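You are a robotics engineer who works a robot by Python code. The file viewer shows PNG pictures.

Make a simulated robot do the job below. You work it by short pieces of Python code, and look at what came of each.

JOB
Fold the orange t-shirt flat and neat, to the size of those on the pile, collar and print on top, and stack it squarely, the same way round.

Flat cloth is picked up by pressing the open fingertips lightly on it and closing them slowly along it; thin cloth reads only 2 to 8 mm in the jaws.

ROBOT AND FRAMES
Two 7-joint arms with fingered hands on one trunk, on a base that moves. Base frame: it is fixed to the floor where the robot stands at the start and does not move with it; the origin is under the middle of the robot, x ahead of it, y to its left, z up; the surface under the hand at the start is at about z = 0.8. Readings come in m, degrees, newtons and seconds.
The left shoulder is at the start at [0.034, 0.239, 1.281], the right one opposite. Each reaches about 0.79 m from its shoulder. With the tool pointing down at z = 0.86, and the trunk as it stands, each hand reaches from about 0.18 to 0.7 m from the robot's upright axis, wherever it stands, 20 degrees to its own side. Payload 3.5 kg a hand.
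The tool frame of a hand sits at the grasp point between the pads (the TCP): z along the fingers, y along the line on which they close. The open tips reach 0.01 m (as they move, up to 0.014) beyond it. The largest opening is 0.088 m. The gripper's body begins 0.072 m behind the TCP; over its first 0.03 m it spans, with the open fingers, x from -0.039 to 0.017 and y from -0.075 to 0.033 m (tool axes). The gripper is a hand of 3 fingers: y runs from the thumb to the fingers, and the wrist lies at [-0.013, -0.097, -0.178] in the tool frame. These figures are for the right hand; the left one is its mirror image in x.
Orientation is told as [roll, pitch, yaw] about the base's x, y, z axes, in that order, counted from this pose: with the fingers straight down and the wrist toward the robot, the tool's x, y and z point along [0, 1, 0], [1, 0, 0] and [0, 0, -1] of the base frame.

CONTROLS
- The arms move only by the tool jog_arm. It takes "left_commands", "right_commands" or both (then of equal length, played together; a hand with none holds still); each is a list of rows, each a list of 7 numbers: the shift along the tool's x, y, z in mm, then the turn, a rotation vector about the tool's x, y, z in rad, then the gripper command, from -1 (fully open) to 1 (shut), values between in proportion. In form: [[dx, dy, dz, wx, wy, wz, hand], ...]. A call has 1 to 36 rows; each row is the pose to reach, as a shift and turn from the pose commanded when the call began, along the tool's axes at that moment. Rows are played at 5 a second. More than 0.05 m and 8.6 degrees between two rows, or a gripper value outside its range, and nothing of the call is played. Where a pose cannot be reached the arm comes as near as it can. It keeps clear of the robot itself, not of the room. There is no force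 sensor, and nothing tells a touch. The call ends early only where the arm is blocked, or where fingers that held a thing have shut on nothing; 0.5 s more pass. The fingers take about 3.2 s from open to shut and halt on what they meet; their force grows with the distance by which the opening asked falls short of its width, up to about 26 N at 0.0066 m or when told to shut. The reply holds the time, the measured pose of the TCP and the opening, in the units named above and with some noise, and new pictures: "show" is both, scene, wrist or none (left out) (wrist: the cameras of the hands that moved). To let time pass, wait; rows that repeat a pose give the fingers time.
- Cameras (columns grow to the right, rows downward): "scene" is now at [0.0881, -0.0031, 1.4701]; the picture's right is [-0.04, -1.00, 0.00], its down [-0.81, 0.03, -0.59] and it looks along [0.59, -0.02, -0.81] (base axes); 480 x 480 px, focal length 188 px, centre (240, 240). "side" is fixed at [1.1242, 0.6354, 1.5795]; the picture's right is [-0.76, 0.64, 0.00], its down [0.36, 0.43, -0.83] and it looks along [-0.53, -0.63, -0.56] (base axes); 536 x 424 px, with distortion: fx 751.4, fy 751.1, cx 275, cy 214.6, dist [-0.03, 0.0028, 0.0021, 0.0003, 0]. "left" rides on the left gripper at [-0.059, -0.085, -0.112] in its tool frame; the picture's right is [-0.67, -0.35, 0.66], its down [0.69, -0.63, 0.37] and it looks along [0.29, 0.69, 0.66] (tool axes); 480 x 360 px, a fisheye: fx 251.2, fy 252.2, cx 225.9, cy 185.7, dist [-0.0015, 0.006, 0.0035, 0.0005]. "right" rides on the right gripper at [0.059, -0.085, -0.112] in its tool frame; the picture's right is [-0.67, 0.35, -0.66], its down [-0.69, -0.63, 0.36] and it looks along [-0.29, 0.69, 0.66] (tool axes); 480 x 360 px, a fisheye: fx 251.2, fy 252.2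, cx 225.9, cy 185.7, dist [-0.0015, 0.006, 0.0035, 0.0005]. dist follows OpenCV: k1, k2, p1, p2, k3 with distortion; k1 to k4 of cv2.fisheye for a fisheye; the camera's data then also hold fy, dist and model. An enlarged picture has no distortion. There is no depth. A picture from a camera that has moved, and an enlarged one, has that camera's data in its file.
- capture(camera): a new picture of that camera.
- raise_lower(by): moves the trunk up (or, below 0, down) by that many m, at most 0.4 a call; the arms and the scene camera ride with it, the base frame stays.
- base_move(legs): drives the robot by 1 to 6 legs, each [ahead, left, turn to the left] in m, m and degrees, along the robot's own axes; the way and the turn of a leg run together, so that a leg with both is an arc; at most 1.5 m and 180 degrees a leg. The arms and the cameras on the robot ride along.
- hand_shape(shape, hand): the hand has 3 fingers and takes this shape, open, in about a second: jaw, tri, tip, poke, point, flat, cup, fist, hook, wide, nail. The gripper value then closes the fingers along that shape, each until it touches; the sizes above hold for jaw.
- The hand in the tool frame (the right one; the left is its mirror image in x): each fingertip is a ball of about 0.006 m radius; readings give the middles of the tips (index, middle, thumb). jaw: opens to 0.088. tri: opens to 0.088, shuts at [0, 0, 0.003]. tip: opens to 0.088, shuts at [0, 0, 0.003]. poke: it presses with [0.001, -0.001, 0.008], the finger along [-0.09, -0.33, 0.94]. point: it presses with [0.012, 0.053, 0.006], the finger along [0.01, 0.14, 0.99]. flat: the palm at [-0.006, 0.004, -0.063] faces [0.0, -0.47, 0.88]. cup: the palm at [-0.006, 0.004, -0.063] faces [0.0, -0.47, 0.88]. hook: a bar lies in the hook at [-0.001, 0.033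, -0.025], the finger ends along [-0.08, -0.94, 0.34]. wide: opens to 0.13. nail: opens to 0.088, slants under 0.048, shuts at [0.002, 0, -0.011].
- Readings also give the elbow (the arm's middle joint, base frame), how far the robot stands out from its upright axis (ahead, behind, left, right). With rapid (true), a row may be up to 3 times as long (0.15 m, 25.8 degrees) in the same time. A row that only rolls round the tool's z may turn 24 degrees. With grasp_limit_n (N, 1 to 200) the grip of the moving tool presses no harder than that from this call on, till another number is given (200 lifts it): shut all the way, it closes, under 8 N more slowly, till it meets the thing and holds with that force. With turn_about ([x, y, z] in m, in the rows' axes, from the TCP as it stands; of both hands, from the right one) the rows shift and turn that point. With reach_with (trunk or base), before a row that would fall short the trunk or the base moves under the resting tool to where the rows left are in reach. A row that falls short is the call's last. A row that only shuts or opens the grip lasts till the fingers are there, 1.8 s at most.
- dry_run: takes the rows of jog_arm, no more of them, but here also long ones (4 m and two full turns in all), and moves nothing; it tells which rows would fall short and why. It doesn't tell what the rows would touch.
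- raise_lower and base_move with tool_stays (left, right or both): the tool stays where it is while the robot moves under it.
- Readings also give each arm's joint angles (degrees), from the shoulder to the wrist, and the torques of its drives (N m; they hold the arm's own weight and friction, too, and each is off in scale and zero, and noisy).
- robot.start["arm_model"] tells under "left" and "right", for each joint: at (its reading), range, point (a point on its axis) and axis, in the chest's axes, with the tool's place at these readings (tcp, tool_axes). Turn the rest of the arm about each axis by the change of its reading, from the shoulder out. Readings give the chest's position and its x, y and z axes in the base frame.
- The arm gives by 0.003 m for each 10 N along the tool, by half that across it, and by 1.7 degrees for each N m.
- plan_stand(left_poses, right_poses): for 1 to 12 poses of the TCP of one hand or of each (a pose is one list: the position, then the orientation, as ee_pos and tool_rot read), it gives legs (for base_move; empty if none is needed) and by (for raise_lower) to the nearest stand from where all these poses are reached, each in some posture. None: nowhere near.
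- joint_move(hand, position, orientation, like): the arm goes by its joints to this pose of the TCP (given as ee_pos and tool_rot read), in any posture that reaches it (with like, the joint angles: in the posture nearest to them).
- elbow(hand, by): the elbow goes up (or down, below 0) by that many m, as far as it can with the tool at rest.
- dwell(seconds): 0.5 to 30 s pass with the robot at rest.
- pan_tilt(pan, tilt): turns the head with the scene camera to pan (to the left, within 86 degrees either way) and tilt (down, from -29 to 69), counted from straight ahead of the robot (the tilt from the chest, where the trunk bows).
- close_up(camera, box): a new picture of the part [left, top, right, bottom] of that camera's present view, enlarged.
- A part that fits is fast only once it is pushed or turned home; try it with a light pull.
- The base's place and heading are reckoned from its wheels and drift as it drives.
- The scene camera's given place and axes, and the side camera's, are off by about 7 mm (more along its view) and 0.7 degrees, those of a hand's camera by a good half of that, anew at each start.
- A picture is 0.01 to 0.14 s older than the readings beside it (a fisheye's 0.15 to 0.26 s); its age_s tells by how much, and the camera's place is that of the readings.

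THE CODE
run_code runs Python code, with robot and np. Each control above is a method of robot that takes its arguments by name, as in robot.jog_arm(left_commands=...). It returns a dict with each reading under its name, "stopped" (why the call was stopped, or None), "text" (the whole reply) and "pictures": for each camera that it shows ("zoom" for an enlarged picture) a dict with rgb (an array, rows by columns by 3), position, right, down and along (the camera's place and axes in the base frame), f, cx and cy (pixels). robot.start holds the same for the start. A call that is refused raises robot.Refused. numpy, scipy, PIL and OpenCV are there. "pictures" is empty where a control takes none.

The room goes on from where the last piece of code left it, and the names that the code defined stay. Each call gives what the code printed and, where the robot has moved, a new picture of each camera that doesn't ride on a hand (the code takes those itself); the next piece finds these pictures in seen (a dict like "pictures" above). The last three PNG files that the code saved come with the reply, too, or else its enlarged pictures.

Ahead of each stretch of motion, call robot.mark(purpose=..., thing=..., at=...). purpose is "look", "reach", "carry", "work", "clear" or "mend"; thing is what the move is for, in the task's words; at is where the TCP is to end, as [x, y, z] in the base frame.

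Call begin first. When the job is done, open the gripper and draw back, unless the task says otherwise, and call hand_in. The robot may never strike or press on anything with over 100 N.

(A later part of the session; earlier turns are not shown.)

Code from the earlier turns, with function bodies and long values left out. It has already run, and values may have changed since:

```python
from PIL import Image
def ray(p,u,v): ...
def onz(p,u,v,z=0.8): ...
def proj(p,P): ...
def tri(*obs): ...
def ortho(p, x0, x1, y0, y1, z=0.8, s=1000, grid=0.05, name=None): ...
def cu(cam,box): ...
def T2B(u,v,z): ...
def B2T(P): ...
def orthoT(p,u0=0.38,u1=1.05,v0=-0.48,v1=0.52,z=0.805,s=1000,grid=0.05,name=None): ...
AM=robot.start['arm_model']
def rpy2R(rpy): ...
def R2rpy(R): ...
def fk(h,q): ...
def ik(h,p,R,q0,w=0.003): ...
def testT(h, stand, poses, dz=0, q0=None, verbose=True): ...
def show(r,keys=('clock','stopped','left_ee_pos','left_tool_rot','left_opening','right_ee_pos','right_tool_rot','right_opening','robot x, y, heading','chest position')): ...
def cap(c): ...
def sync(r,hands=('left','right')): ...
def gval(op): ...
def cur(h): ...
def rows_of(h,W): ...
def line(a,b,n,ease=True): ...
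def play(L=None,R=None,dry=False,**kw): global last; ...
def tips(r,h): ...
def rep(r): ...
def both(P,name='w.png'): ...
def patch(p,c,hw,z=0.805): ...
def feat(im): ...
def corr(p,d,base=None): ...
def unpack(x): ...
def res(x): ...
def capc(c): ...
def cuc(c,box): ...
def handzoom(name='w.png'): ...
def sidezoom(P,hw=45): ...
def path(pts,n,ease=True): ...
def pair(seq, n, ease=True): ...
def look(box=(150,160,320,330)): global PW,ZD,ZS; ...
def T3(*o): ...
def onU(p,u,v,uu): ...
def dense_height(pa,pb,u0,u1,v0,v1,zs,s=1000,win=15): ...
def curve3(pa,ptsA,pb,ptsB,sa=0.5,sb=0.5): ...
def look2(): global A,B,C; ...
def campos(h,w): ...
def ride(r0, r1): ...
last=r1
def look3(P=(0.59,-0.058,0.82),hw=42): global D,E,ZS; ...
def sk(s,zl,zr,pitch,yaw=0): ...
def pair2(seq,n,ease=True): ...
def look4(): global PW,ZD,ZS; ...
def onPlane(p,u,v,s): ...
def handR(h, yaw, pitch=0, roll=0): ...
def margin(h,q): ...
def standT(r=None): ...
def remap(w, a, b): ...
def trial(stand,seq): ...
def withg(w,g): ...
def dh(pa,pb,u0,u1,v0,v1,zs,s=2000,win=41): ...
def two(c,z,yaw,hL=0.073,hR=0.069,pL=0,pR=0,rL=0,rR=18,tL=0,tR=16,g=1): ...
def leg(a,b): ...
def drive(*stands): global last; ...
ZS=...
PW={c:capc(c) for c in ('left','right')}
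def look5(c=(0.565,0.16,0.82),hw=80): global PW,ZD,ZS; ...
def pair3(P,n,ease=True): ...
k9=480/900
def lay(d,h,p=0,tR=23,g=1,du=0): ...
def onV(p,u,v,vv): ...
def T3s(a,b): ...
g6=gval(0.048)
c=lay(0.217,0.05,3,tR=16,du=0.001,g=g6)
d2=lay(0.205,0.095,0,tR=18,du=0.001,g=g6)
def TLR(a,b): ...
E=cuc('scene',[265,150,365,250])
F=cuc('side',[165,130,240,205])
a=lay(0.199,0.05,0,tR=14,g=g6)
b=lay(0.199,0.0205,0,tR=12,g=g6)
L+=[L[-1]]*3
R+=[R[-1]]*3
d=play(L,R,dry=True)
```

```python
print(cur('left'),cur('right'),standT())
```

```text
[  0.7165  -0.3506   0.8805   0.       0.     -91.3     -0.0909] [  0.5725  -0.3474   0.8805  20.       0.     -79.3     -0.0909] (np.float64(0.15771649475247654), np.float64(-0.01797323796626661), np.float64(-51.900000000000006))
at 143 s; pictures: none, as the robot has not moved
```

```python
P=[lay(0.19,0.045,tR=14,g=g6),lay(0.15,0.07,tR=20,g=g6)]
print(np.round(P,3))
L,R=pair3(P,6)
play(L,R,dry=True)
st_=standT()
testT('right',st_,[w[:6] for w in R],q0=np.array(last['right_joint angles']))
testT('left',st_,[w[:6] for w in L],q0=np.array(last['left_joint angles']))
print(last['text'])
```

```text
[[[  0.717  -0.342   0.905   0.      0.    -91.3    -0.091]
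  [  0.573  -0.338   0.905  20.      0.    -77.3    -0.091]]

 [[  0.718  -0.302   0.93    0.      0.    -91.3    -0.091]
  [  0.574  -0.298   0.93   20.      0.    -71.3    -0.091]]]
every row is in reach
left fingertips at the last pose, as now bent (base frame): [[0.547, -0.562, 0.928], [0.56, -0.567, 0.928], [0.575, -0.507, 0.928]]
right fingertips at the last pose, as now bent (base frame): [[0.434, -0.512, 0.93], [0.421, -0.511, 0.925], [0.432, -0.451, 0.928]]
right [  0.573  -0.345   0.89   20.      0.    -78.695] q [ 73.  -1. -91.  56.  53. -77. 149.] err 0.000 0.0 elbow [ 0.23 -0.34  1.17] wr [ 0.48 -0.26  1.05]
right [  0.573  -0.34    0.902  20.      0.    -77.635] q [ 74.  -0. -90.  60.  54. -79. 149.] err 0.000 0.0 elbow [ 0.23 -0.35  1.17] wr [ 0.48 -0.26  1.07]
right [  0.573  -0.332   0.913  20.      0.    -76.149] q [ 75.   1. -89.  63.  55. -81. 149.] err 0.000 0.0 elbow [ 0.23 -0.35  1.18] wr [ 0.48 -0.26  1.08]
right [  0.573  -0.32    0.922  20.      0.    -74.378] q [ 76.   1. -89.  65.  56. -82. 150.] err 0.000 0.0 elbow [ 0.23 -0.35  1.18] wr [ 0.48 -0.25  1.08]
right [  0.573  -0.308   0.927  20.      0.    -72.622] q [ 76.   1. -89.  67.  56. -83. 150.] err 0.000 0.0 elbow [ 0.23 -0.35  1.18] wr [ 0.48 -0.24  1.09]
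right [  0.574  -0.298   0.93   20.      0.    -71.3  ] q [ 76.   1. -89.  69.  56. -83. 150.] err 0.000 0.0 elbow [ 0.23 -0.35  1.19] wr [ 0.47 -0.23  1.09]
left [  0.717  -0.349   0.89    0.      0.    -91.3  ] q [ 45.  30. -27.  53.  81. -63. -17.] err 0.000 0.0 elbow [ 0.59 -0.01  1.11] wr [ 0.73 -0.25  1.07]
left [  0.717  -0.344   0.902   0.      0.    -91.3  ] q [ 44.  32. -27.  56.  81. -65. -14.] err 0.000 0.0 elbow [0.59 0.   1.11] wr [ 0.73 -0.25  1.08]
left [  0.717  -0.336   0.912   0.      0.    -91.3  ] q [ 43.  34. -26.  61.  82. -67. -12.] err 0.000 0.0 elbow [0.6  0.01 1.11] wr [ 0.73 -0.24  1.09]
left [  0.717  -0.324   0.921   0.      0.    -91.3  ] q [ 41.  36. -26.  65.  83. -69.  -9.] err 0.000 0.0 elbow [0.6  0.03 1.11] wr [ 0.73 -0.23  1.1 ]
left [  0.717  -0.312   0.927   0.      0.    -91.3  ] q [ 40.  38. -26.  69.  83. -70.  -7.] err 0.000 0.0 elbow [0.61 0.04 1.11] wr [ 0.73 -0.21  1.1 ]
left [  0.718  -0.302   0.93    0.      0.    -91.3  ] q [ 38.  40. -25.  72.  84. -71.  -7.] err 0.000 0.0 elbow [0.61 0.05 1.11] wr [ 0.73 -0.21  1.11]
clock: 143.0
left_ee_pos: [0.5449, -0.5811, 0.8822]
left_tool_rot: [0.2, -0.3, -112.4]
left_opening: 0.0482
left_shape: jaw
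left_fingertips: [[-0.0047, 0.0298, 0.0032], [0.0092, 0.03, 0.003], [0.0009, -0.0304, 0.003]]
left_joint angles: [44.1, 30.3, -26.8, 53.6, 80.1, -62.4, -17.2]
left_joint torques: [13.28, 6.02, 2.78, 3.37, 0.09, 0.02, 0.06]
left_elbow: [0.55, -0.212, 1.103]
right_ee_pos: [0.4104, -0.5273, 0.8827]
right_tool_rot: [19.9, -0.2, -100.0]
right_opening: 0.0479
right_shape: jaw
right_fingertips: [[0.0058, 0.03, 0.0028], [-0.0088, 0.0304, 0.0025], [-0.0001, -0.0305, 0.0031]]
right_joint angles: [72.4, -1.3, -91.0, 56.3, 52.6, -77.5, 149.9]
right_joint torques: [11.46, 0.57, 3.62, -0.01, -0.12, -0.13, -0.04]
right_elbow: [0.092, -0.399, 1.163]
left joints allow a turn about the tool's z of: [20.0, -70.0]
right joints allow a turn about the tool's z of: [30.0, -130.0]
trunk travel left (down, up): [-0.35, 0.105]
robot x, y, heading: [0.1408, -0.0733, -72.9]
stands out: [0.66, 0.26, 0.42, 0.31]
chest position: [0.1386, -0.0547, 1.275]
chest axes: [[0.2909, -0.9562, -0.0331], [0.9567, 0.2911, -0.0012], [0.0108, -0.0313, 0.9995]]
head pan, tilt: [-2.2, 52.1]
at 143 s; pictures: scene, side
```

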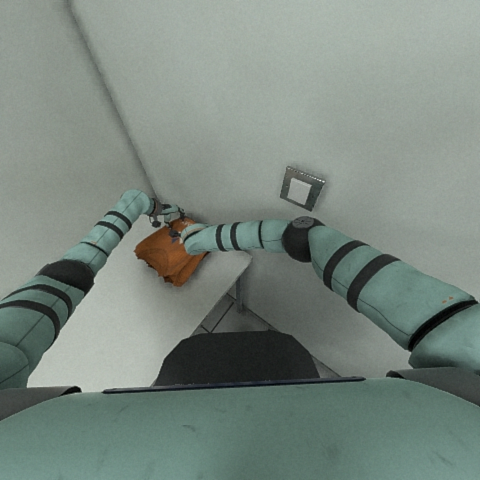

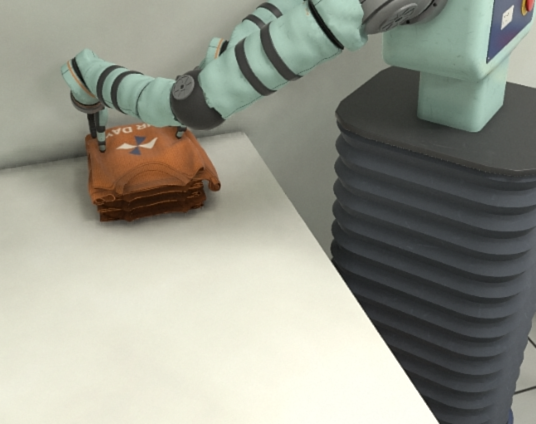

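```python
robot.mark(purpose='clear',thing='orange t-shirt',at=T2B(*R[-1][:3]).tolist())
r=play(L,R)
print(B2T(np.array(r['right_elbow'])))
look5((0.64,-0.25,0.87),60)
```

```text
t 144.7 stopped None
left T [ 0.7178 -0.298   0.9306] d(mm) [0.2 3.7 0.6] rpy [  0.2  -0.2 -91.4] open 0.049 tq [13.97, 6.46, 4.41, 3.18, 0.25, 0.22, -0.04]
    tips [[-0.0052, 0.0298, 0.0045], [0.0092, 0.03, 0.003], [0.0009, -0.0304, 0.003]] q [37.0, 40.7, -24.8, 74.2, 83.6, -70.6, -5.2]
right T [ 0.5732 -0.2962  0.9312] d(mm) [-0.4  2.1  1.2] rpy [ 19.9  -0.2 -71.2] open 0.0473 tq [12.61, 0.81, 4.67, 0.07, -0.42, -0.09, -0.03]
    tips [[0.0058, 0.03, 0.0028], [-0.0098, 0.0293, 0.0034], [-0.0001, -0.03, 0.0029]] q [76.5, 1.7, -88.8, 70.5, 56.3, -84.6, 150.5]
[ 0.2296 -0.3553  1.187 ]
at 145 s; pictures: scene, side, w.png, o1.png, o2.png
```

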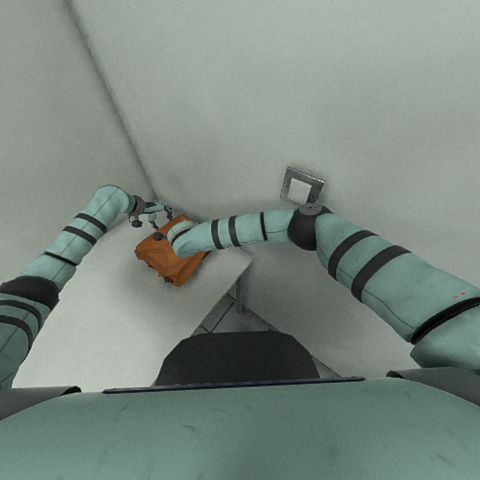

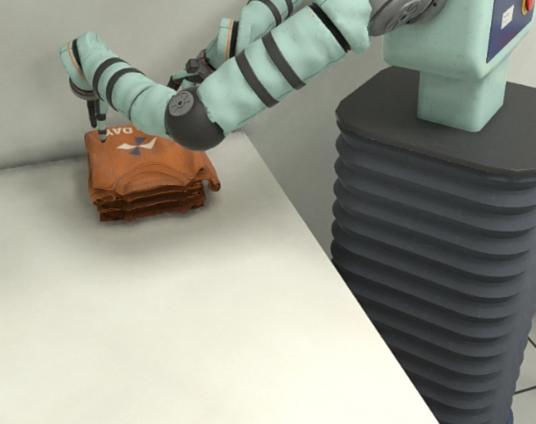

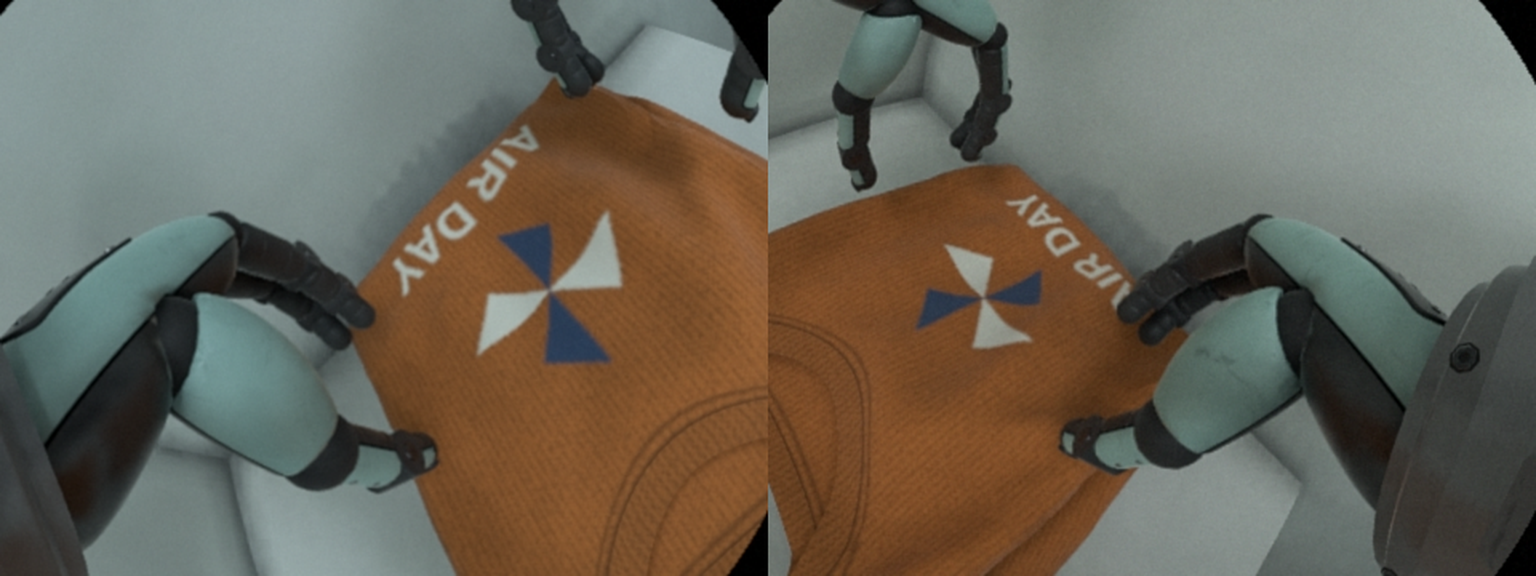

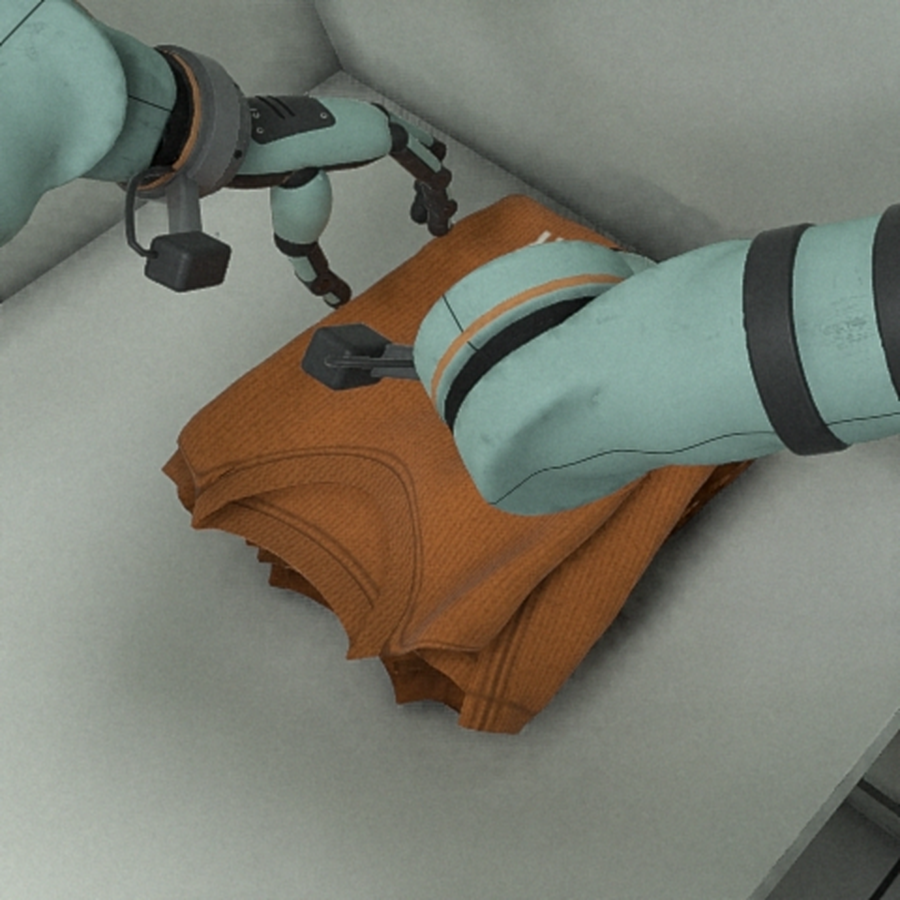

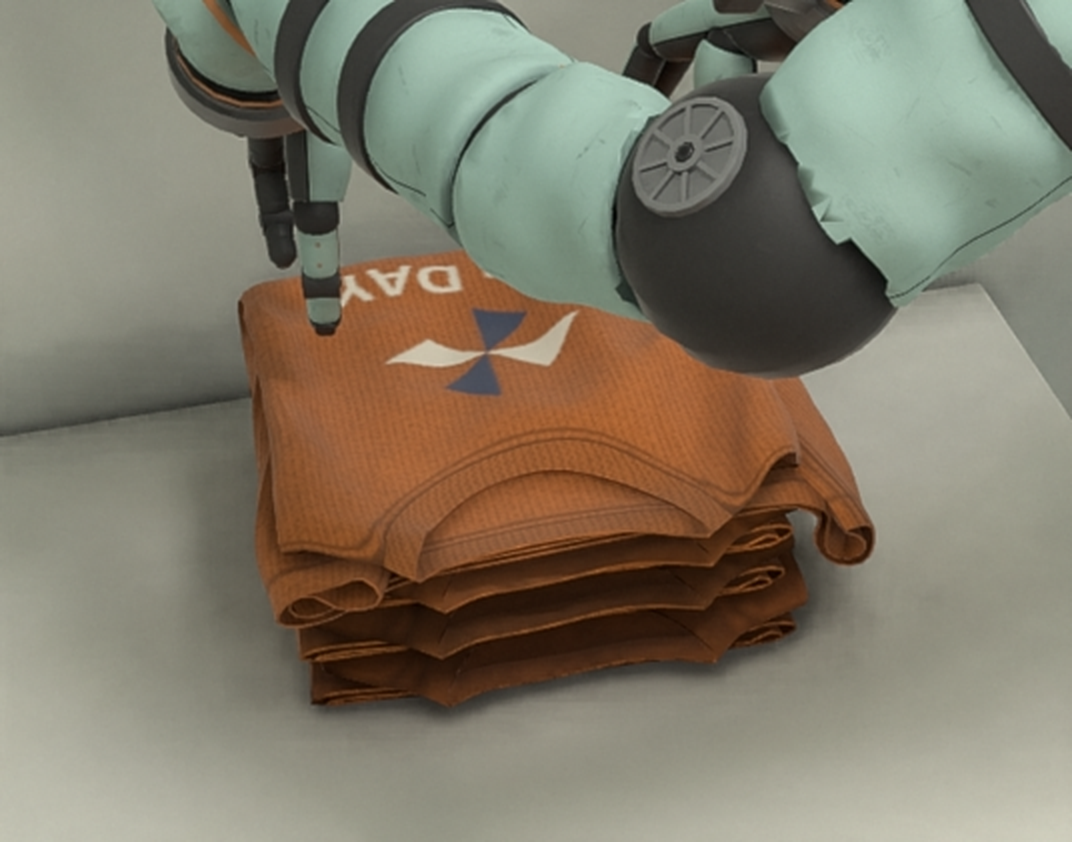

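```python
def thumb(u,v,z,pitch=-40,yaw=0,roll=0,g=-1,h='right'):
    o=handR(h,yaw,pitch,roll); R_=rpy2R(o)
    p=np.array([u,v,z])-R_@np.array([0,-0.05,0.001])
    return [*p,*o,g]
for pitch,yaw,roll in [(-40,0,0),(-40,10,0),(-35,0,15),(-40,-10,15),(-35,0,0)]:
    W=[thumb(0.485,-0.17,0.87,pitch,yaw,roll),thumb(0.505,-0.17,0.84,pitch,yaw,roll),thumb(0.533,-0.17,0.84,pitch,yaw,roll),thumb(0.575,-0.168,0.877,pitch,yaw,roll)]
    print(pitch,yaw,roll,'cam',campos('right',W[1]).round(3))
    testT('right',standT(),[w[:6] for w in W],q0=np.array(last['right_joint angles']))
    mid=[0.535,-0.22,0.945]+handR('right',-35,-15,12)+[-0.7]
    Rr=path([cur('right'),mid,W[0]],12)+line(W[0],W[1],2)+line(W[1],W[2],2)+line(W[2],W[3],2)
    r=play(None,Rr,dry=True)
print(AM['right']['range'])
```

```text
-40 0 0 cam [ 0.406 -0.111  0.904]
right [  0.523  -0.17    0.903   0.    -40.      0.   ] q [  77.    1. -121.   89.  -10.  -74.  151.] err 0.000 0.0 elbow [ 0.22 -0.36  1.18] wr [ 0.33 -0.18  0.98]
right [  0.543  -0.17    0.873   0.    -40.      0.   ] q [  74.   -4. -123.   77.  -13.  -69.  154.] err 0.000 0.0 elbow [ 0.23 -0.33  1.16] wr [ 0.35 -0.18  0.95]
right [  0.571  -0.17    0.873   0.    -40.      0.   ] q [  75.   -7. -123.   69.  -14.  -64.  155.] err 0.000 0.0 elbow [ 0.24 -0.32  1.16] wr [ 0.38 -0.18  0.95]
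right [  0.613  -0.168   0.91    0.    -40.      0.   ] q [  81.  -10. -120.   65.  -11.  -57.  153.] err 0.000 0.0 elbow [ 0.26 -0.3   1.18] wr [ 0.42 -0.18  0.98]
every row is in reach
right fingertips at the last pose, as now bent (base frame): [[0.538, -0.378, 0.928], [0.532, -0.391, 0.927], [0.493, -0.367, 0.889]]
-40 10 0 cam [ 0.397 -0.129  0.904]
right [  0.522  -0.163   0.903   0.    -40.     10.   ] q [  78.    4. -121.   88.  -24.  -62.  152.] err 0.000 0.0 elbow [ 0.22 -0.37  1.18] wr [ 0.34 -0.21  0.98]
right [  0.542  -0.163   0.873   0.    -40.     10.   ] q [  74.   -1. -123.   76.  -29.  -58.  157.] err 0.000 0.0 elbow [ 0.22 -0.35  1.16] wr [ 0.36 -0.21  0.95]
right [  0.57   -0.163   0.873   0.    -40.     10.   ] q [  75.   -5. -123.   68.  -30.  -53.  159.] err 0.000 0.0 elbow [ 0.23 -0.33  1.16] wr [ 0.39 -0.21  0.95]
right [  0.612  -0.161   0.91    0.    -40.     10.   ] q [  80.   -8. -120.   63.  -28.  -47.  159.] err 0.000 0.0 elbow [ 0.25 -0.31  1.18] wr [ 0.43 -0.21  0.98]
every row is in reach
right fingertips at the last pose, as now bent (base frame): [[0.54, -0.367, 0.928], [0.536, -0.381, 0.927], [0.494, -0.364, 0.889]]
-35 0 15 cam [ 0.405 -0.142  0.922]
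right [  0.525  -0.17    0.899  15.    -35.      0.   ] q [  73.    8. -114.   86.  -30.  -48.  155.] err 0.000 0.0 elbow [ 0.2  -0.39  1.17] wr [ 0.35 -0.23  0.98]
right [  0.545  -0.17    0.869  15.    -35.      0.   ] q [  70.    3. -115.   74.  -37.  -44.  161.] err 0.000 0.0 elbow [ 0.2  -0.36  1.15] wr [ 0.37 -0.23  0.95]
right [  0.573  -0.17    0.869  15.    -35.      0.   ] q [  70.   -1. -115.   66.  -41.  -39.  165.] err 0.000 0.0 elbow [ 0.22 -0.34  1.14] wr [ 0.4  -0.23  0.95]
right [  0.615  -0.168   0.906  15.    -35.      0.   ] q [  76.   -5. -113.   60.  -38.  -34.  165.] err 0.000 0.0 elbow [ 0.24 -0.33  1.17] wr [ 0.44 -0.23  0.99]
every row is in reach
right fingertips at the last pose, as now bent (base frame): [[0.541, -0.379, 0.923], [0.537, -0.392, 0.92], [0.494, -0.366, 0.888]]
-40 -10 15 cam [ 0.405 -0.124  0.913]
right [  0.522  -0.177   0.903  15.    -40.    -10.   ] q [  74.    5. -119.   88.  -18.  -69.  161.] err 0.000 0.0 elbow [ 0.21 -0.37  1.17] wr [ 0.33 -0.2   0.97]
right [  0.542  -0.177   0.873  15.    -40.    -10.   ] q [  71.   -0. -121.   76.  -22.  -64.  165.] err 0.000 0.0 elbow [ 0.21 -0.35  1.15] wr [ 0.35 -0.2   0.94]
right [  0.57   -0.177   0.873  15.    -40.    -10.   ] q [  72.   -4. -121.   68.  -23.  -59.  167.] err 0.000 0.0 elbow [ 0.23 -0.33  1.15] wr [ 0.38 -0.2   0.94]
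right [  0.612  -0.175   0.91   15.    -40.    -10.   ] q [  78.   -7. -118.   64.  -20.  -53.  165.] err 0.000 0.0 elbow [ 0.25 -0.32  1.17] wr [ 0.42 -0.2   0.98]
every row is in reach
right fingertips at the last pose, as now bent (base frame): [[0.533, -0.388, 0.929], [0.527, -0.4, 0.925], [0.492, -0.369, 0.889]]
-35 0 0 cam [ 0.412 -0.111  0.912]
right [  0.525  -0.17    0.899   0.    -35.      0.   ] q [  70.    6. -110.   89.  -11.  -63.  133.] err 0.000 0.0 elbow [ 0.2  -0.37  1.15] wr [ 0.34 -0.18  0.99]
right [  0.545  -0.17    0.869   0.    -35.      0.   ] q [  67.    1. -112.   78.  -16.  -58.  136.] err 0.000 0.0 elbow [ 0.21 -0.35  1.13] wr [ 0.36 -0.18  0.96]
right [  0.573  -0.17    0.869   0.    -35.      0.   ] q [  68.   -3. -112.   70.  -16.  -53.  137.] err 0.000 0.0 elbow [ 0.22 -0.33  1.14] wr [ 0.39 -0.18  0.96]
right [  0.615  -0.168   0.906   0.    -35.      0.   ] q [  75.   -7. -109.   65.  -11.  -47.  134.] err 0.000 0.0 elbow [ 0.24 -0.32  1.16] wr [ 0.43 -0.18  1.  ]
every row is in reach
right fingertips at the last pose, as now bent (base frame): [[0.541, -0.38, 0.922], [0.536, -0.393, 0.922], [0.494, -0.367, 0.888]]
[[-66.0, 170.0], [-23.0, 147.0], [-147.0, 147.0], [2.0, 144.0], [-164.0, 164.0], [-164.0, 164.0], [-172.0, 172.0]]
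at 145 s; pictures: scene, side
```

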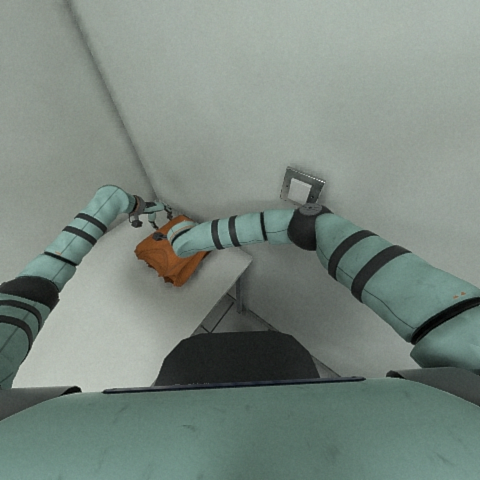

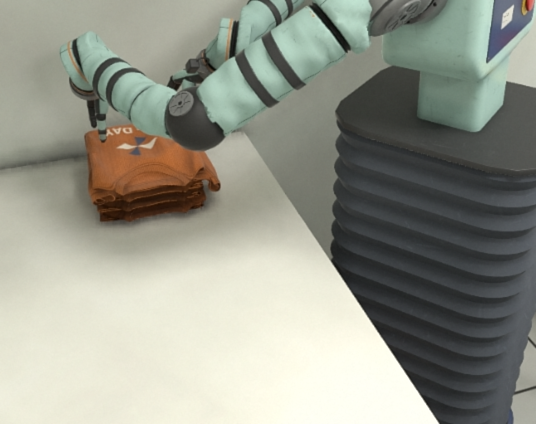

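```python
for S_ in [(0.14,0.09,-42),(0.145,0.075,-44)]:
    print(S_)
    W=[thumb(0.485,-0.17,0.87),thumb(0.505,-0.17,0.84),thumb(0.533,-0.17,0.84),thumb(0.575,-0.168,0.877)]
    r0=remap(cur('right'),standT(),S_); l0=remap(cur('left'),standT(),S_)
    print(np.round(r0,3),np.round(l0,3))
    testT('right',S_,[w[:6] for w in [r0]+line(r0,W[0],3)+W[1:]],q0=np.array(last['right_joint angles']))
    Lw=[l0,[0.80,-0.17,0.93]+handR('left',-80,0,10),[0.785,-0.2,0.87]+handR('left',-85,0,15),[0.77,-0.3,0.87]+handR('left',-85,0,15)]
    testT('left',S_,[w[:6] for w in Lw],q0=np.array(last['left_joint angles']))
```

```text
(0.14, 0.09, -42)
[  0.598  -0.115   0.93   20.      0.    -61.4    -0.091] [  0.74   -0.093   0.93    0.      0.    -81.4    -0.091]
right [  0.598  -0.115   0.93   20.      0.    -61.4  ] q [ 76.   1. -89.  69.  56. -83. 150.] err 0.000 0.0 elbow [ 0.27 -0.23  1.19] wr [ 0.49 -0.06  1.09]
right [  0.576  -0.131   0.922  14.074 -11.852 -43.207] q [ 78.   8. -98.  80.  43. -78. 144.] err 0.000 0.0 elbow [ 0.26 -0.26  1.2 ] wr [ 0.44 -0.08  1.07]
right [  0.545  -0.154   0.911   5.926 -28.148 -18.193] q [  77.   17. -110.   91.   10.  -70.  144.] err 0.000 0.0 elbow [ 0.23 -0.3   1.2 ] wr [ 0.38 -0.13  1.02]
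right [  0.523  -0.17    0.903   0.    -40.      0.   ] q [  75.   22. -120.   90.  -21.  -67.  156.] err 0.000 0.0 elbow [ 0.21 -0.32  1.19] wr [ 0.33 -0.18  0.98]
right [  0.543  -0.17    0.873   0.    -40.      0.   ] q [  72.   16. -121.   79.  -24.  -63.  160.] err 0.000 0.0 elbow [ 0.22 -0.3   1.17] wr [ 0.35 -0.18  0.95]
right [  0.571  -0.17    0.873   0.    -40.      0.   ] q [  73.   12. -121.   72.  -25.  -59.  161.] err 0.000 0.0 elbow [ 0.23 -0.28  1.17] wr [ 0.38 -0.18  0.95]
right [  0.613  -0.168   0.91    0.    -40.      0.   ] q [  78.   10. -119.   68.  -21.  -53.  160.] err 0.000 0.0 elbow [ 0.25 -0.27  1.19] wr [ 0.42 -0.18  0.98]
left [  0.74   -0.093   0.93    0.      0.    -81.4  ] q [ 38.  40. -25.  72.  84. -71.  -7.] err 0.000 0.0 elbow [0.57 0.24 1.11] wr [0.74 0.   1.11]
left [  0.8   -0.17   0.93 -10.     0.   -80.  ] q [ 67.  24. -30.  11. 103. -65. -38.] err 0.014 3.5 elbow [0.57 0.09 1.19] wr [ 0.8  -0.06  1.11]
left [  0.785  -0.2     0.87  -15.      0.    -85.   ] q [ 63.  21. -41.  11. 115. -57. -45.] err 0.039 9.6 elbow [0.56 0.08 1.17] wr [ 0.77 -0.07  1.05]
left [  0.77  -0.3    0.87 -15.     0.   -85.  ] q [ 67.  14. -56.  11. 120. -43. -41.] err 0.071 15.1 elbow [0.53 0.05 1.17] wr [ 0.72 -0.13  1.06]
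(0.145, 0.075, -44)
[  0.595  -0.146   0.93   20.      0.    -63.4    -0.091] [  0.739  -0.129   0.93    0.      0.    -83.4    -0.091]
right [  0.595  -0.146   0.93   20.      0.    -63.4  ] q [ 76.   1. -89.  69.  56. -83. 150.] err 0.000 0.0 elbow [ 0.26 -0.25  1.19] wr [ 0.49 -0.09  1.09]
right [  0.574  -0.153   0.922  14.074 -11.852 -44.615] q [ 78.   7. -98.  80.  43. -78. 143.] err 0.000 0.0 elbow [ 0.25 -0.28  1.19] wr [ 0.44 -0.1   1.07]
right [  0.544  -0.163   0.911   5.926 -28.148 -18.785] q [  77.   15. -110.   90.   11.  -70.  143.] err 0.000 0.0 elbow [ 0.22 -0.31  1.19] wr [ 0.37 -0.14  1.02]
right [  0.523  -0.17    0.903   0.    -40.      0.   ] q [  75.   19. -120.   90.  -19.  -68.  155.] err 0.000 0.0 elbow [ 0.21 -0.33  1.19] wr [ 0.33 -0.18  0.98]
right [  0.543  -0.17    0.873   0.    -40.      0.   ] q [  72.   13. -121.   79.  -23.  -64.  159.] err 0.000 0.0 elbow [ 0.22 -0.31  1.17] wr [ 0.35 -0.18  0.95]
right [  0.571  -0.17    0.873   0.    -40.      0.   ] q [  73.    9. -121.   72.  -24.  -59.  160.] err 0.000 0.0 elbow [ 0.23 -0.29  1.17] wr [ 0.38 -0.18  0.95]
right [  0.613  -0.168   0.91    0.    -40.      0.   ] q [  79.    7. -119.   68.  -20.  -53.  158.] err 0.000 0.0 elbow [ 0.25 -0.28  1.19] wr [ 0.42 -0.18  0.98]
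left [  0.739  -0.129   0.93    0.      0.    -83.4  ] q [ 38.  40. -25.  72.  84. -71.  -7.] err 0.000 0.0 elbow [0.58 0.21 1.11] wr [ 0.74 -0.03  1.11]
left [  0.8   -0.17   0.93 -10.     0.   -80.  ] q [ 66.  28. -33.  11. 110. -68. -38.] err 0.003 0.8 elbow [0.58 0.07 1.19] wr [ 0.82 -0.06  1.1 ]
left [  0.785  -0.2     0.87  -15.      0.    -85.   ] q [ 62.  24. -42.  11. 119. -60. -45.] err 0.028 7.1 elbow [0.57 0.07 1.16] wr [ 0.79 -0.08  1.05]
left [  0.77  -0.3    0.87 -15.     0.   -85.  ] q [ 66.  17. -56.  11. 123. -46. -42.] err 0.057 12.7 elbow [0.54 0.03 1.17] wr [ 0.74 -0.15  1.06]
at 145 s; pictures: none, as the robot has not moved
```

```python
S_=(0.14,0.09,-42)
robot.mark(purpose='mend',thing='orange t-shirt',at=T2B(*remap(cur('right'),standT(),S_)[:3]).tolist())
r=drive(S_)
print(cur('left').round(3),cur('right').round(3))
print(B2T(np.array(r['right_elbow'])),B2T(np.array(r['left_elbow'])))
look5((0.64,-0.22,0.87),60)
```

```text
t 146.5 stopped None
left T [ 0.739  -0.0871  0.931 ] d(mm) [-2.6  6.   1. ] rpy [  0.1  -0.3 -81.3] open 0.049 tq [13.63, 6.9, 4.16, 3.28, 0.17, 0.31, 0.0]
    tips [[-0.0052, 0.0298, 0.0045], [0.0092, 0.03, 0.003], [0.0009, -0.0304, 0.003]] q [37.1, 40.6, -24.9, 73.9, 83.6, -70.7, -5.2]
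right T [ 0.5965 -0.1105  0.9316] d(mm) [-2.7  4.1  1.6] rpy [ 19.9  -0.3 -61.1] open 0.0473 tq [11.82, 1.73, 4.81, 0.02, -0.42, -0.11, -0.04]
    tips [[0.0058, 0.03, 0.0028], [-0.0098, 0.0293, 0.0034], [-0.0001, -0.03, 0.0029]] q [76.5, 1.8, -88.9, 70.4, 56.2, -84.4, 150.4]
stand [  0.1413   0.0901 -42.    ]
[  0.742  -0.093   0.93    0.      0.    -81.4    -0.091] [  0.599  -0.115   0.93   20.      0.    -61.4    -0.091]
[ 0.2692 -0.2298  1.187 ] [0.5714 0.2472 1.106 ]
at 146 s; pictures: scene, side, w.png, o1.png, o2.png
```

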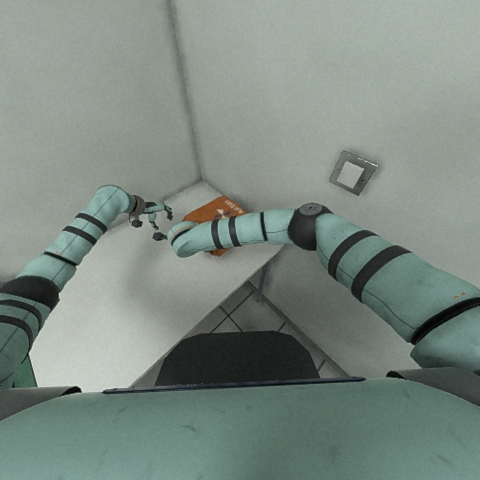

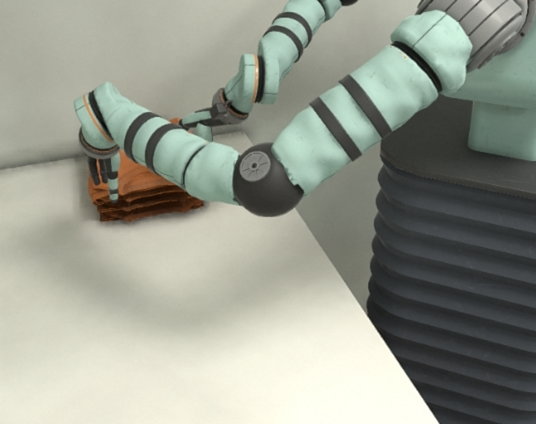

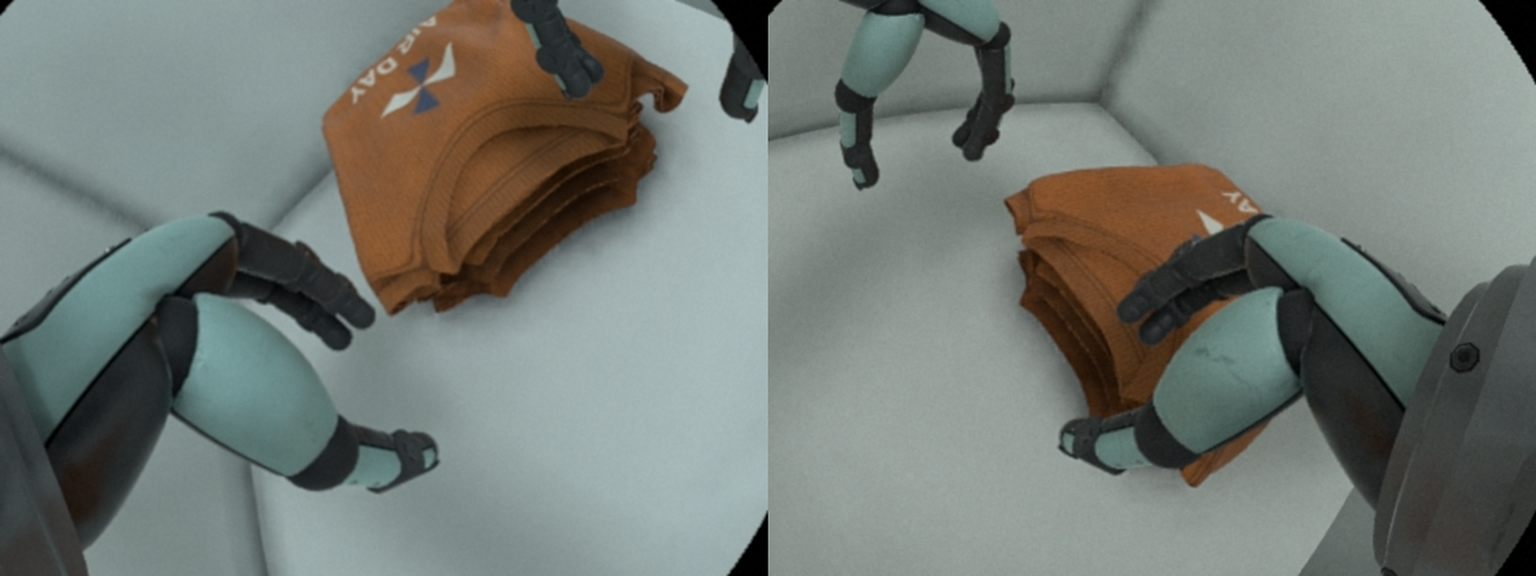

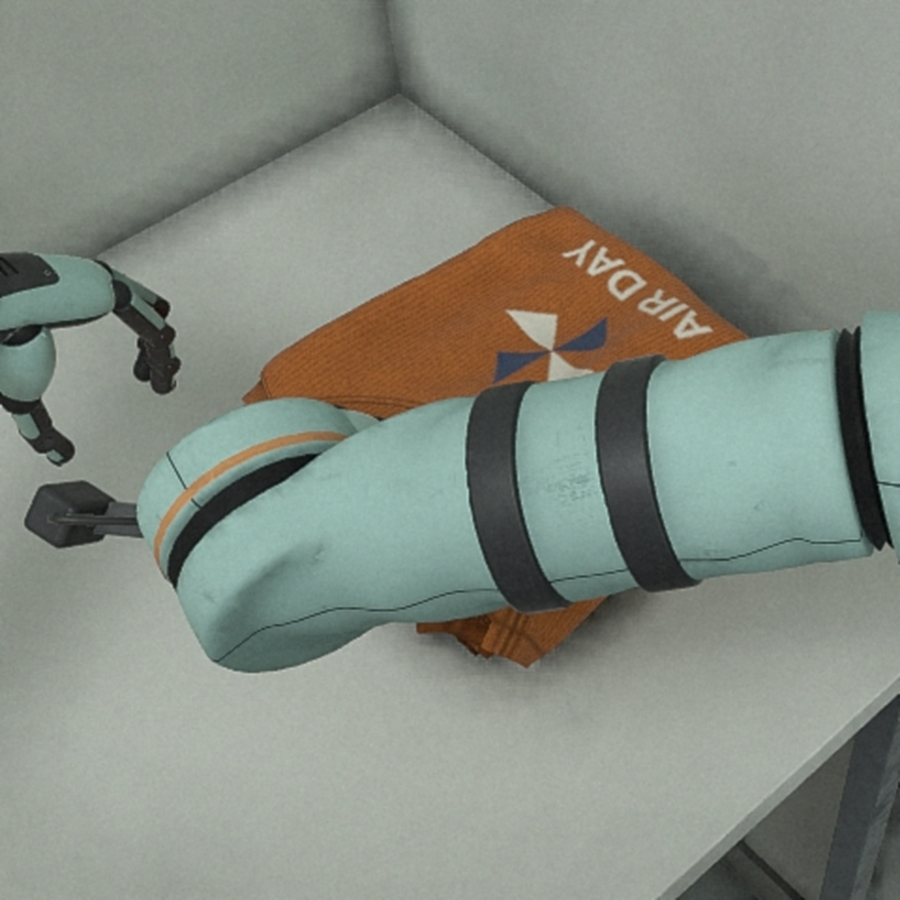

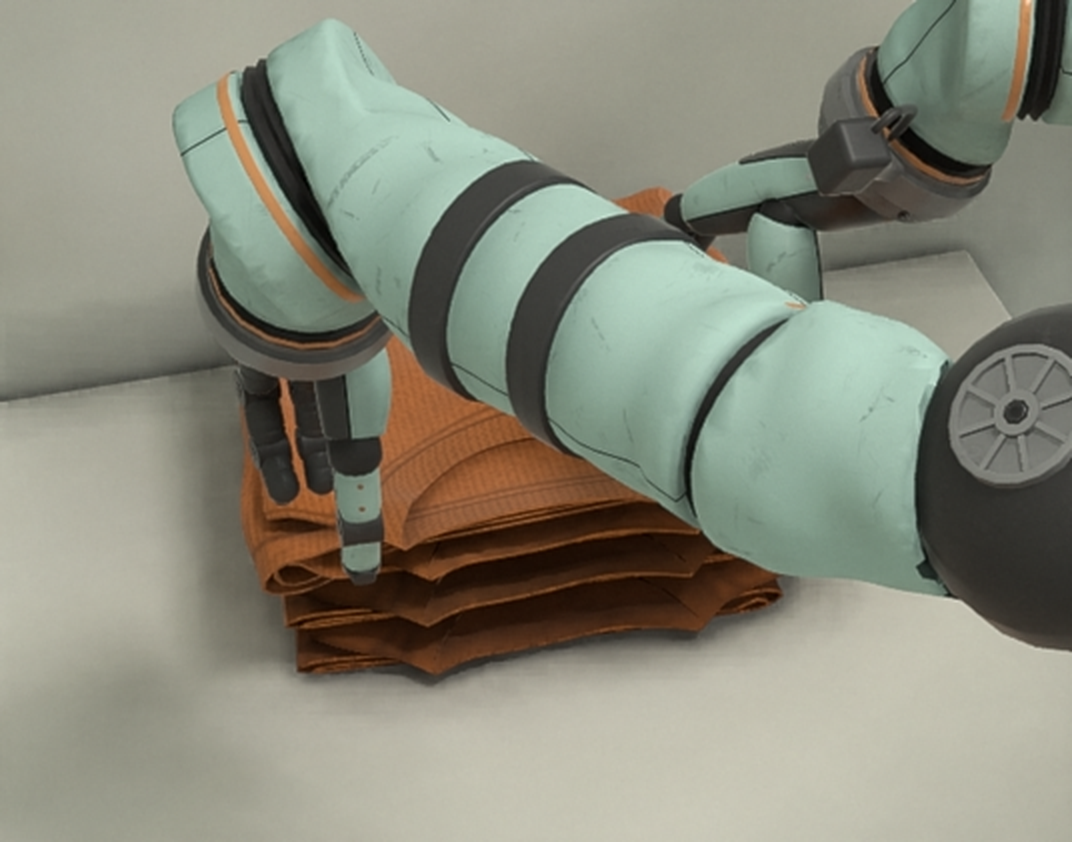

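```python
sync(last)
PWa=PW
ZL=cuc('left',[370,20,450,100]); Image.fromarray(ZL['rgb']).resize((900,900),Image.LANCZOS).save('a.png'); print(ZL['rgb'].shape)
ZL2=cuc('left',[215,140,305,215]); Image.fromarray(ZL2['rgb']).resize((900,750),Image.LANCZOS).save('b.png'); print(ZL2['rgb'].shape)
```

```text
(480, 480, 3)
(480, 480, 3)
at 146 s; pictures: a.png, b.png
```

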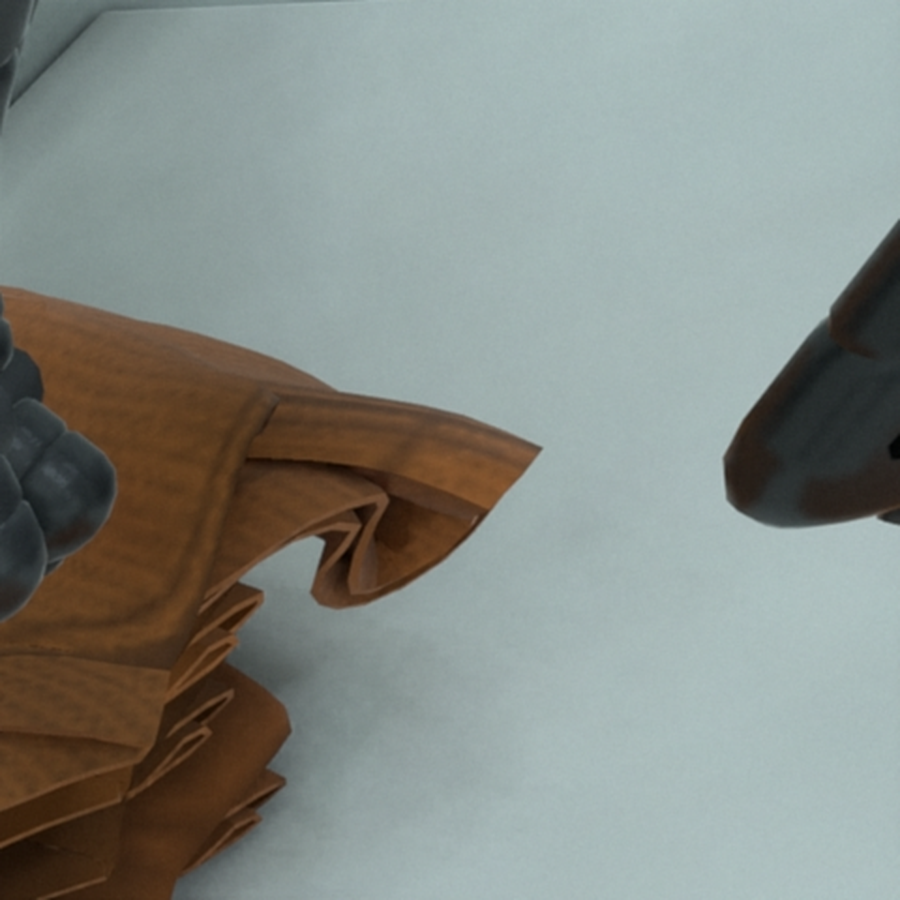

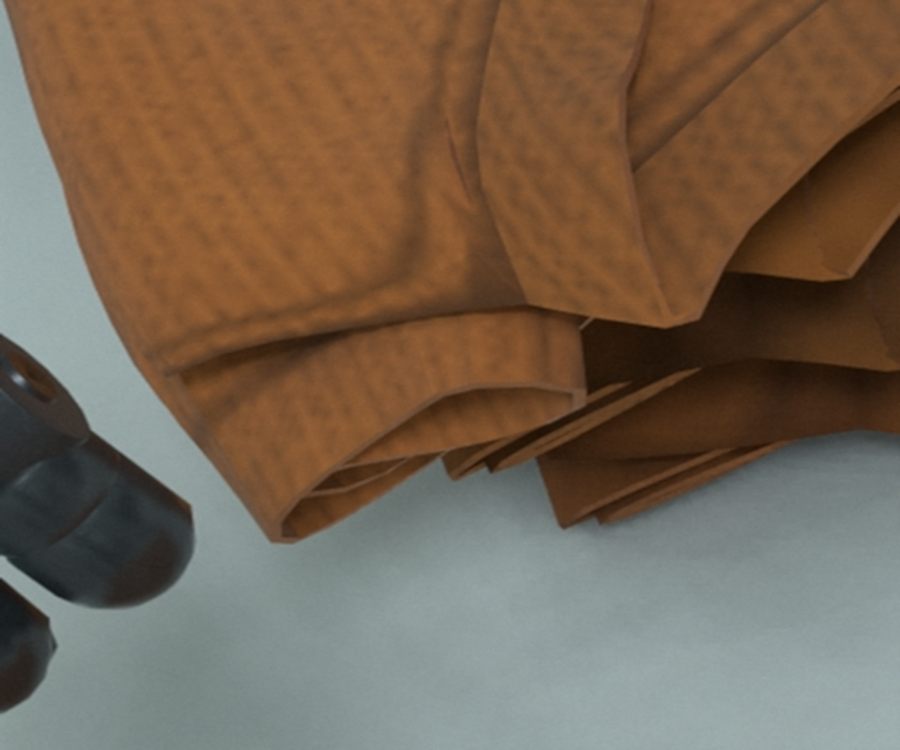

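```python
sc=capc('scene'); uv=proj(sc,T2B(0.535,-0.17,0.85))[0]; print(uv)
ZS2=cuc('scene',[int(uv[0]-18),int(uv[1]-18),int(uv[0]+18),int(uv[1]+18)]); Image.fromarray(ZS2['rgb']).resize((900,900),Image.LANCZOS).save('a.png')
uv=proj(PW['right'],T2B(0.53,-0.17,0.85))[0]; print(uv)
ZR=cuc('right',[int(uv[0]-40),int(uv[1]-45),int(uv[0]+40),int(uv[1]+35)]); Image.fromarray(ZR['rgb']).resize((900,900),Image.LANCZOS).save('b.png')
ZDold=sidezoom((0.64,-0.25,0.87),90); print(ZDold['rgb'].shape)
k=480/900
for n,a,b in [('seam',(488,510),(833,527)),('crease',(540,448),(872,524)),('bottom',(330,605),(835,563)),('bend',(385,497),(822,512)),('shoulder',(272,392),(797,455))]:
    print(n,T3((ZL,a[0]*k,a[1]*k),(ZDold,b[0]/2,b[1]/2)))
```

```text
[217.586  253.6589]
[270.339  294.8893]
(421, 536, 3)
seam (array([ 0.5435, -0.1499,  0.8604]), array([0.0008, 0.0008]))
crease (array([ 0.5251, -0.1619,  0.8504]), array([0.0001, 0.0001]))
bottom (array([ 0.5354, -0.1859,  0.8196]), array([0.0003, 0.0003]))
bend (array([ 0.5438, -0.1661,  0.858 ]), array([0.0008, 0.0008]))
shoulder (array([ 0.5493, -0.1795,  0.8784]), array([0.0013, 0.0013]))
at 146 s; pictures: a.png, b.png
```

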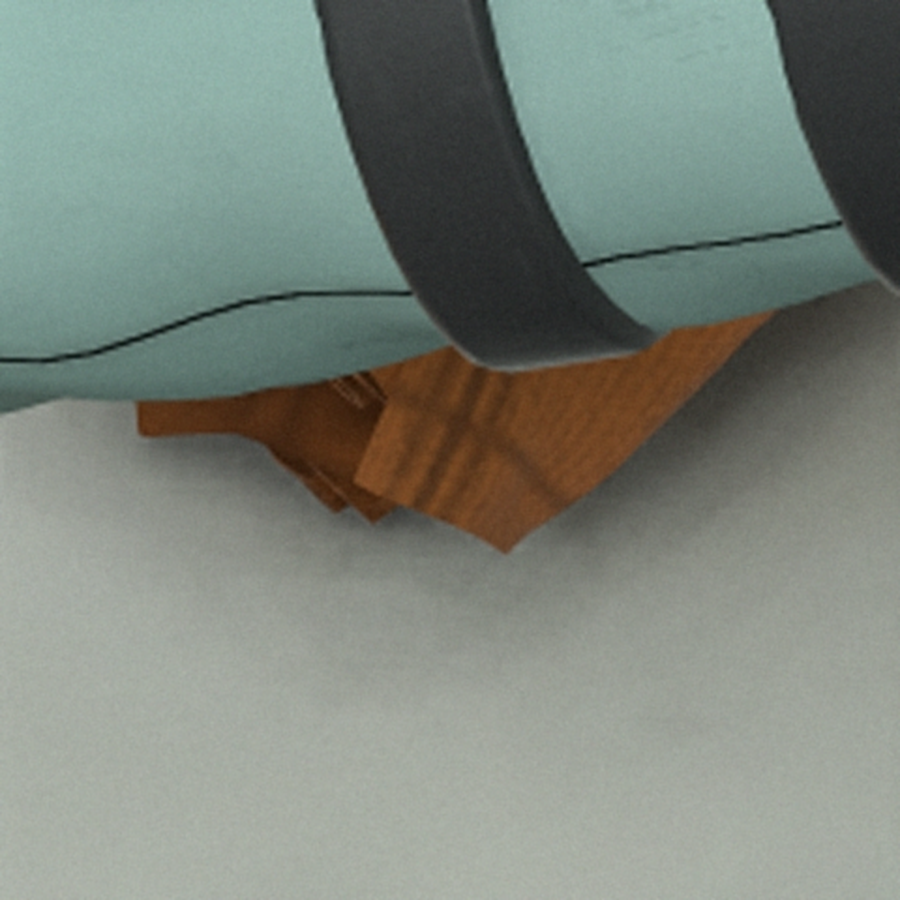

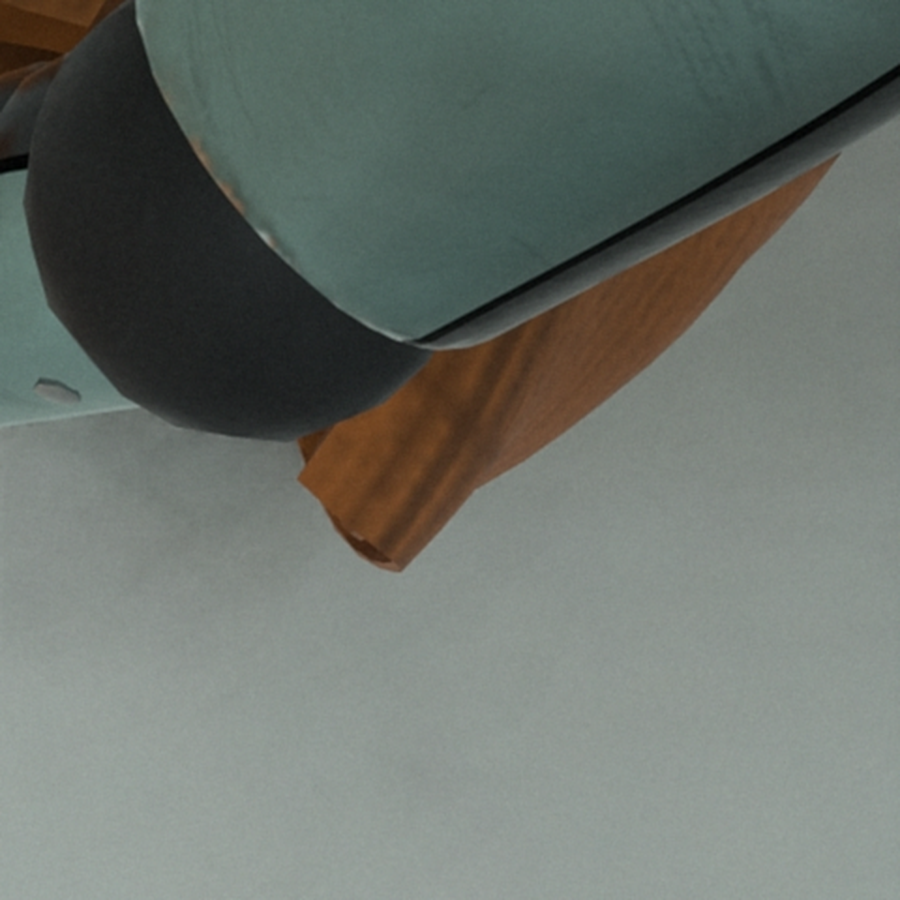

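```python
ks=ZS2['rgb'].shape[0]/900; kr=ZR['rgb'].shape[0]/900
for n,a,b,c in [('seam',(488,510),(298,478),(355,483)),('crease',(540,448),(402,572),(507,553))]:
    print(n,T3((ZL,a[0]*k,a[1]*k),(ZR,b[0]*kr,b[1]*kr),(ZS2,c[0]*ks,c[1]*ks)),T3((ZL,a[0]*k,a[1]*k),(ZR,b[0]*kr,b[1]*kr)))
print(B2T(ZL['position']),B2T(ZR['position']))
def onv(p,x,y,v):
    o,d=ray(p,x,y); o=B2T(o); d=B2T(d); return o+d*(v-o[1])/d[1]
for n,a in [('bottom',(330,605)),('innerbottom',(365,592)),('bend',(385,497)),('bend_low',(325,540)),('body',(210,610)),('shoulder',(272,392)),('pile top fold',(260,595)),('pile2',(232,693)),('pile3',(285,782))]:
    print(n,[onv(ZL,a[0]*k,a[1]*k,v).round(3) for v in (-0.165,-0.175,-0.185)])
```

```text
seam (array([ 0.5394, -0.153 ,  0.8573]), array([0.0008, 0.0015, 0.001 ])) (array([ 0.5375, -0.1553,  0.8534]), array([0.0005, 0.0005]))
crease (array([ 0.5217, -0.1657,  0.8444]), array([0.001 , 0.0015, 0.0007])) (array([ 0.5236, -0.1627,  0.8481]), array([0.0007, 0.0007]))
[ 0.671  -0.0168  1.0377] [ 0.5677 -0.0261  1.0586]
bottom [array([ 0.552, -0.165,  0.846]), array([ 0.544, -0.175,  0.833]), array([ 0.536, -0.185,  0.821])]
innerbottom [array([ 0.547, -0.165,  0.843]), array([ 0.538, -0.175,  0.83 ]), array([ 0.53 , -0.185,  0.817])]
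bend [array([ 0.544, -0.165,  0.86 ]), array([ 0.536, -0.175,  0.848]), array([ 0.527, -0.185,  0.836])]
bend_low [array([ 0.553, -0.165,  0.861]), array([ 0.545, -0.175,  0.849]), array([ 0.537, -0.185,  0.837])]
body [array([ 0.57 , -0.165,  0.865]), array([ 0.563, -0.175,  0.853]), array([ 0.557, -0.185,  0.841])]
shoulder [array([ 0.56 , -0.165,  0.894]), array([ 0.552, -0.175,  0.884]), array([ 0.545, -0.185,  0.875])]
pile top fold [array([ 0.563, -0.165,  0.86 ]), array([ 0.555, -0.175,  0.848]), array([ 0.548, -0.185,  0.836])]
pile2 [array([ 0.568, -0.165,  0.843]), array([ 0.561, -0.175,  0.83 ]), array([ 0.554, -0.185,  0.817])]
pile3 [array([ 0.56 , -0.165,  0.81 ]), array([ 0.553, -0.175,  0.794]), array([ 0.545, -0.185,  0.779])]
at 146 s; pictures: none, as the robot has not moved
```

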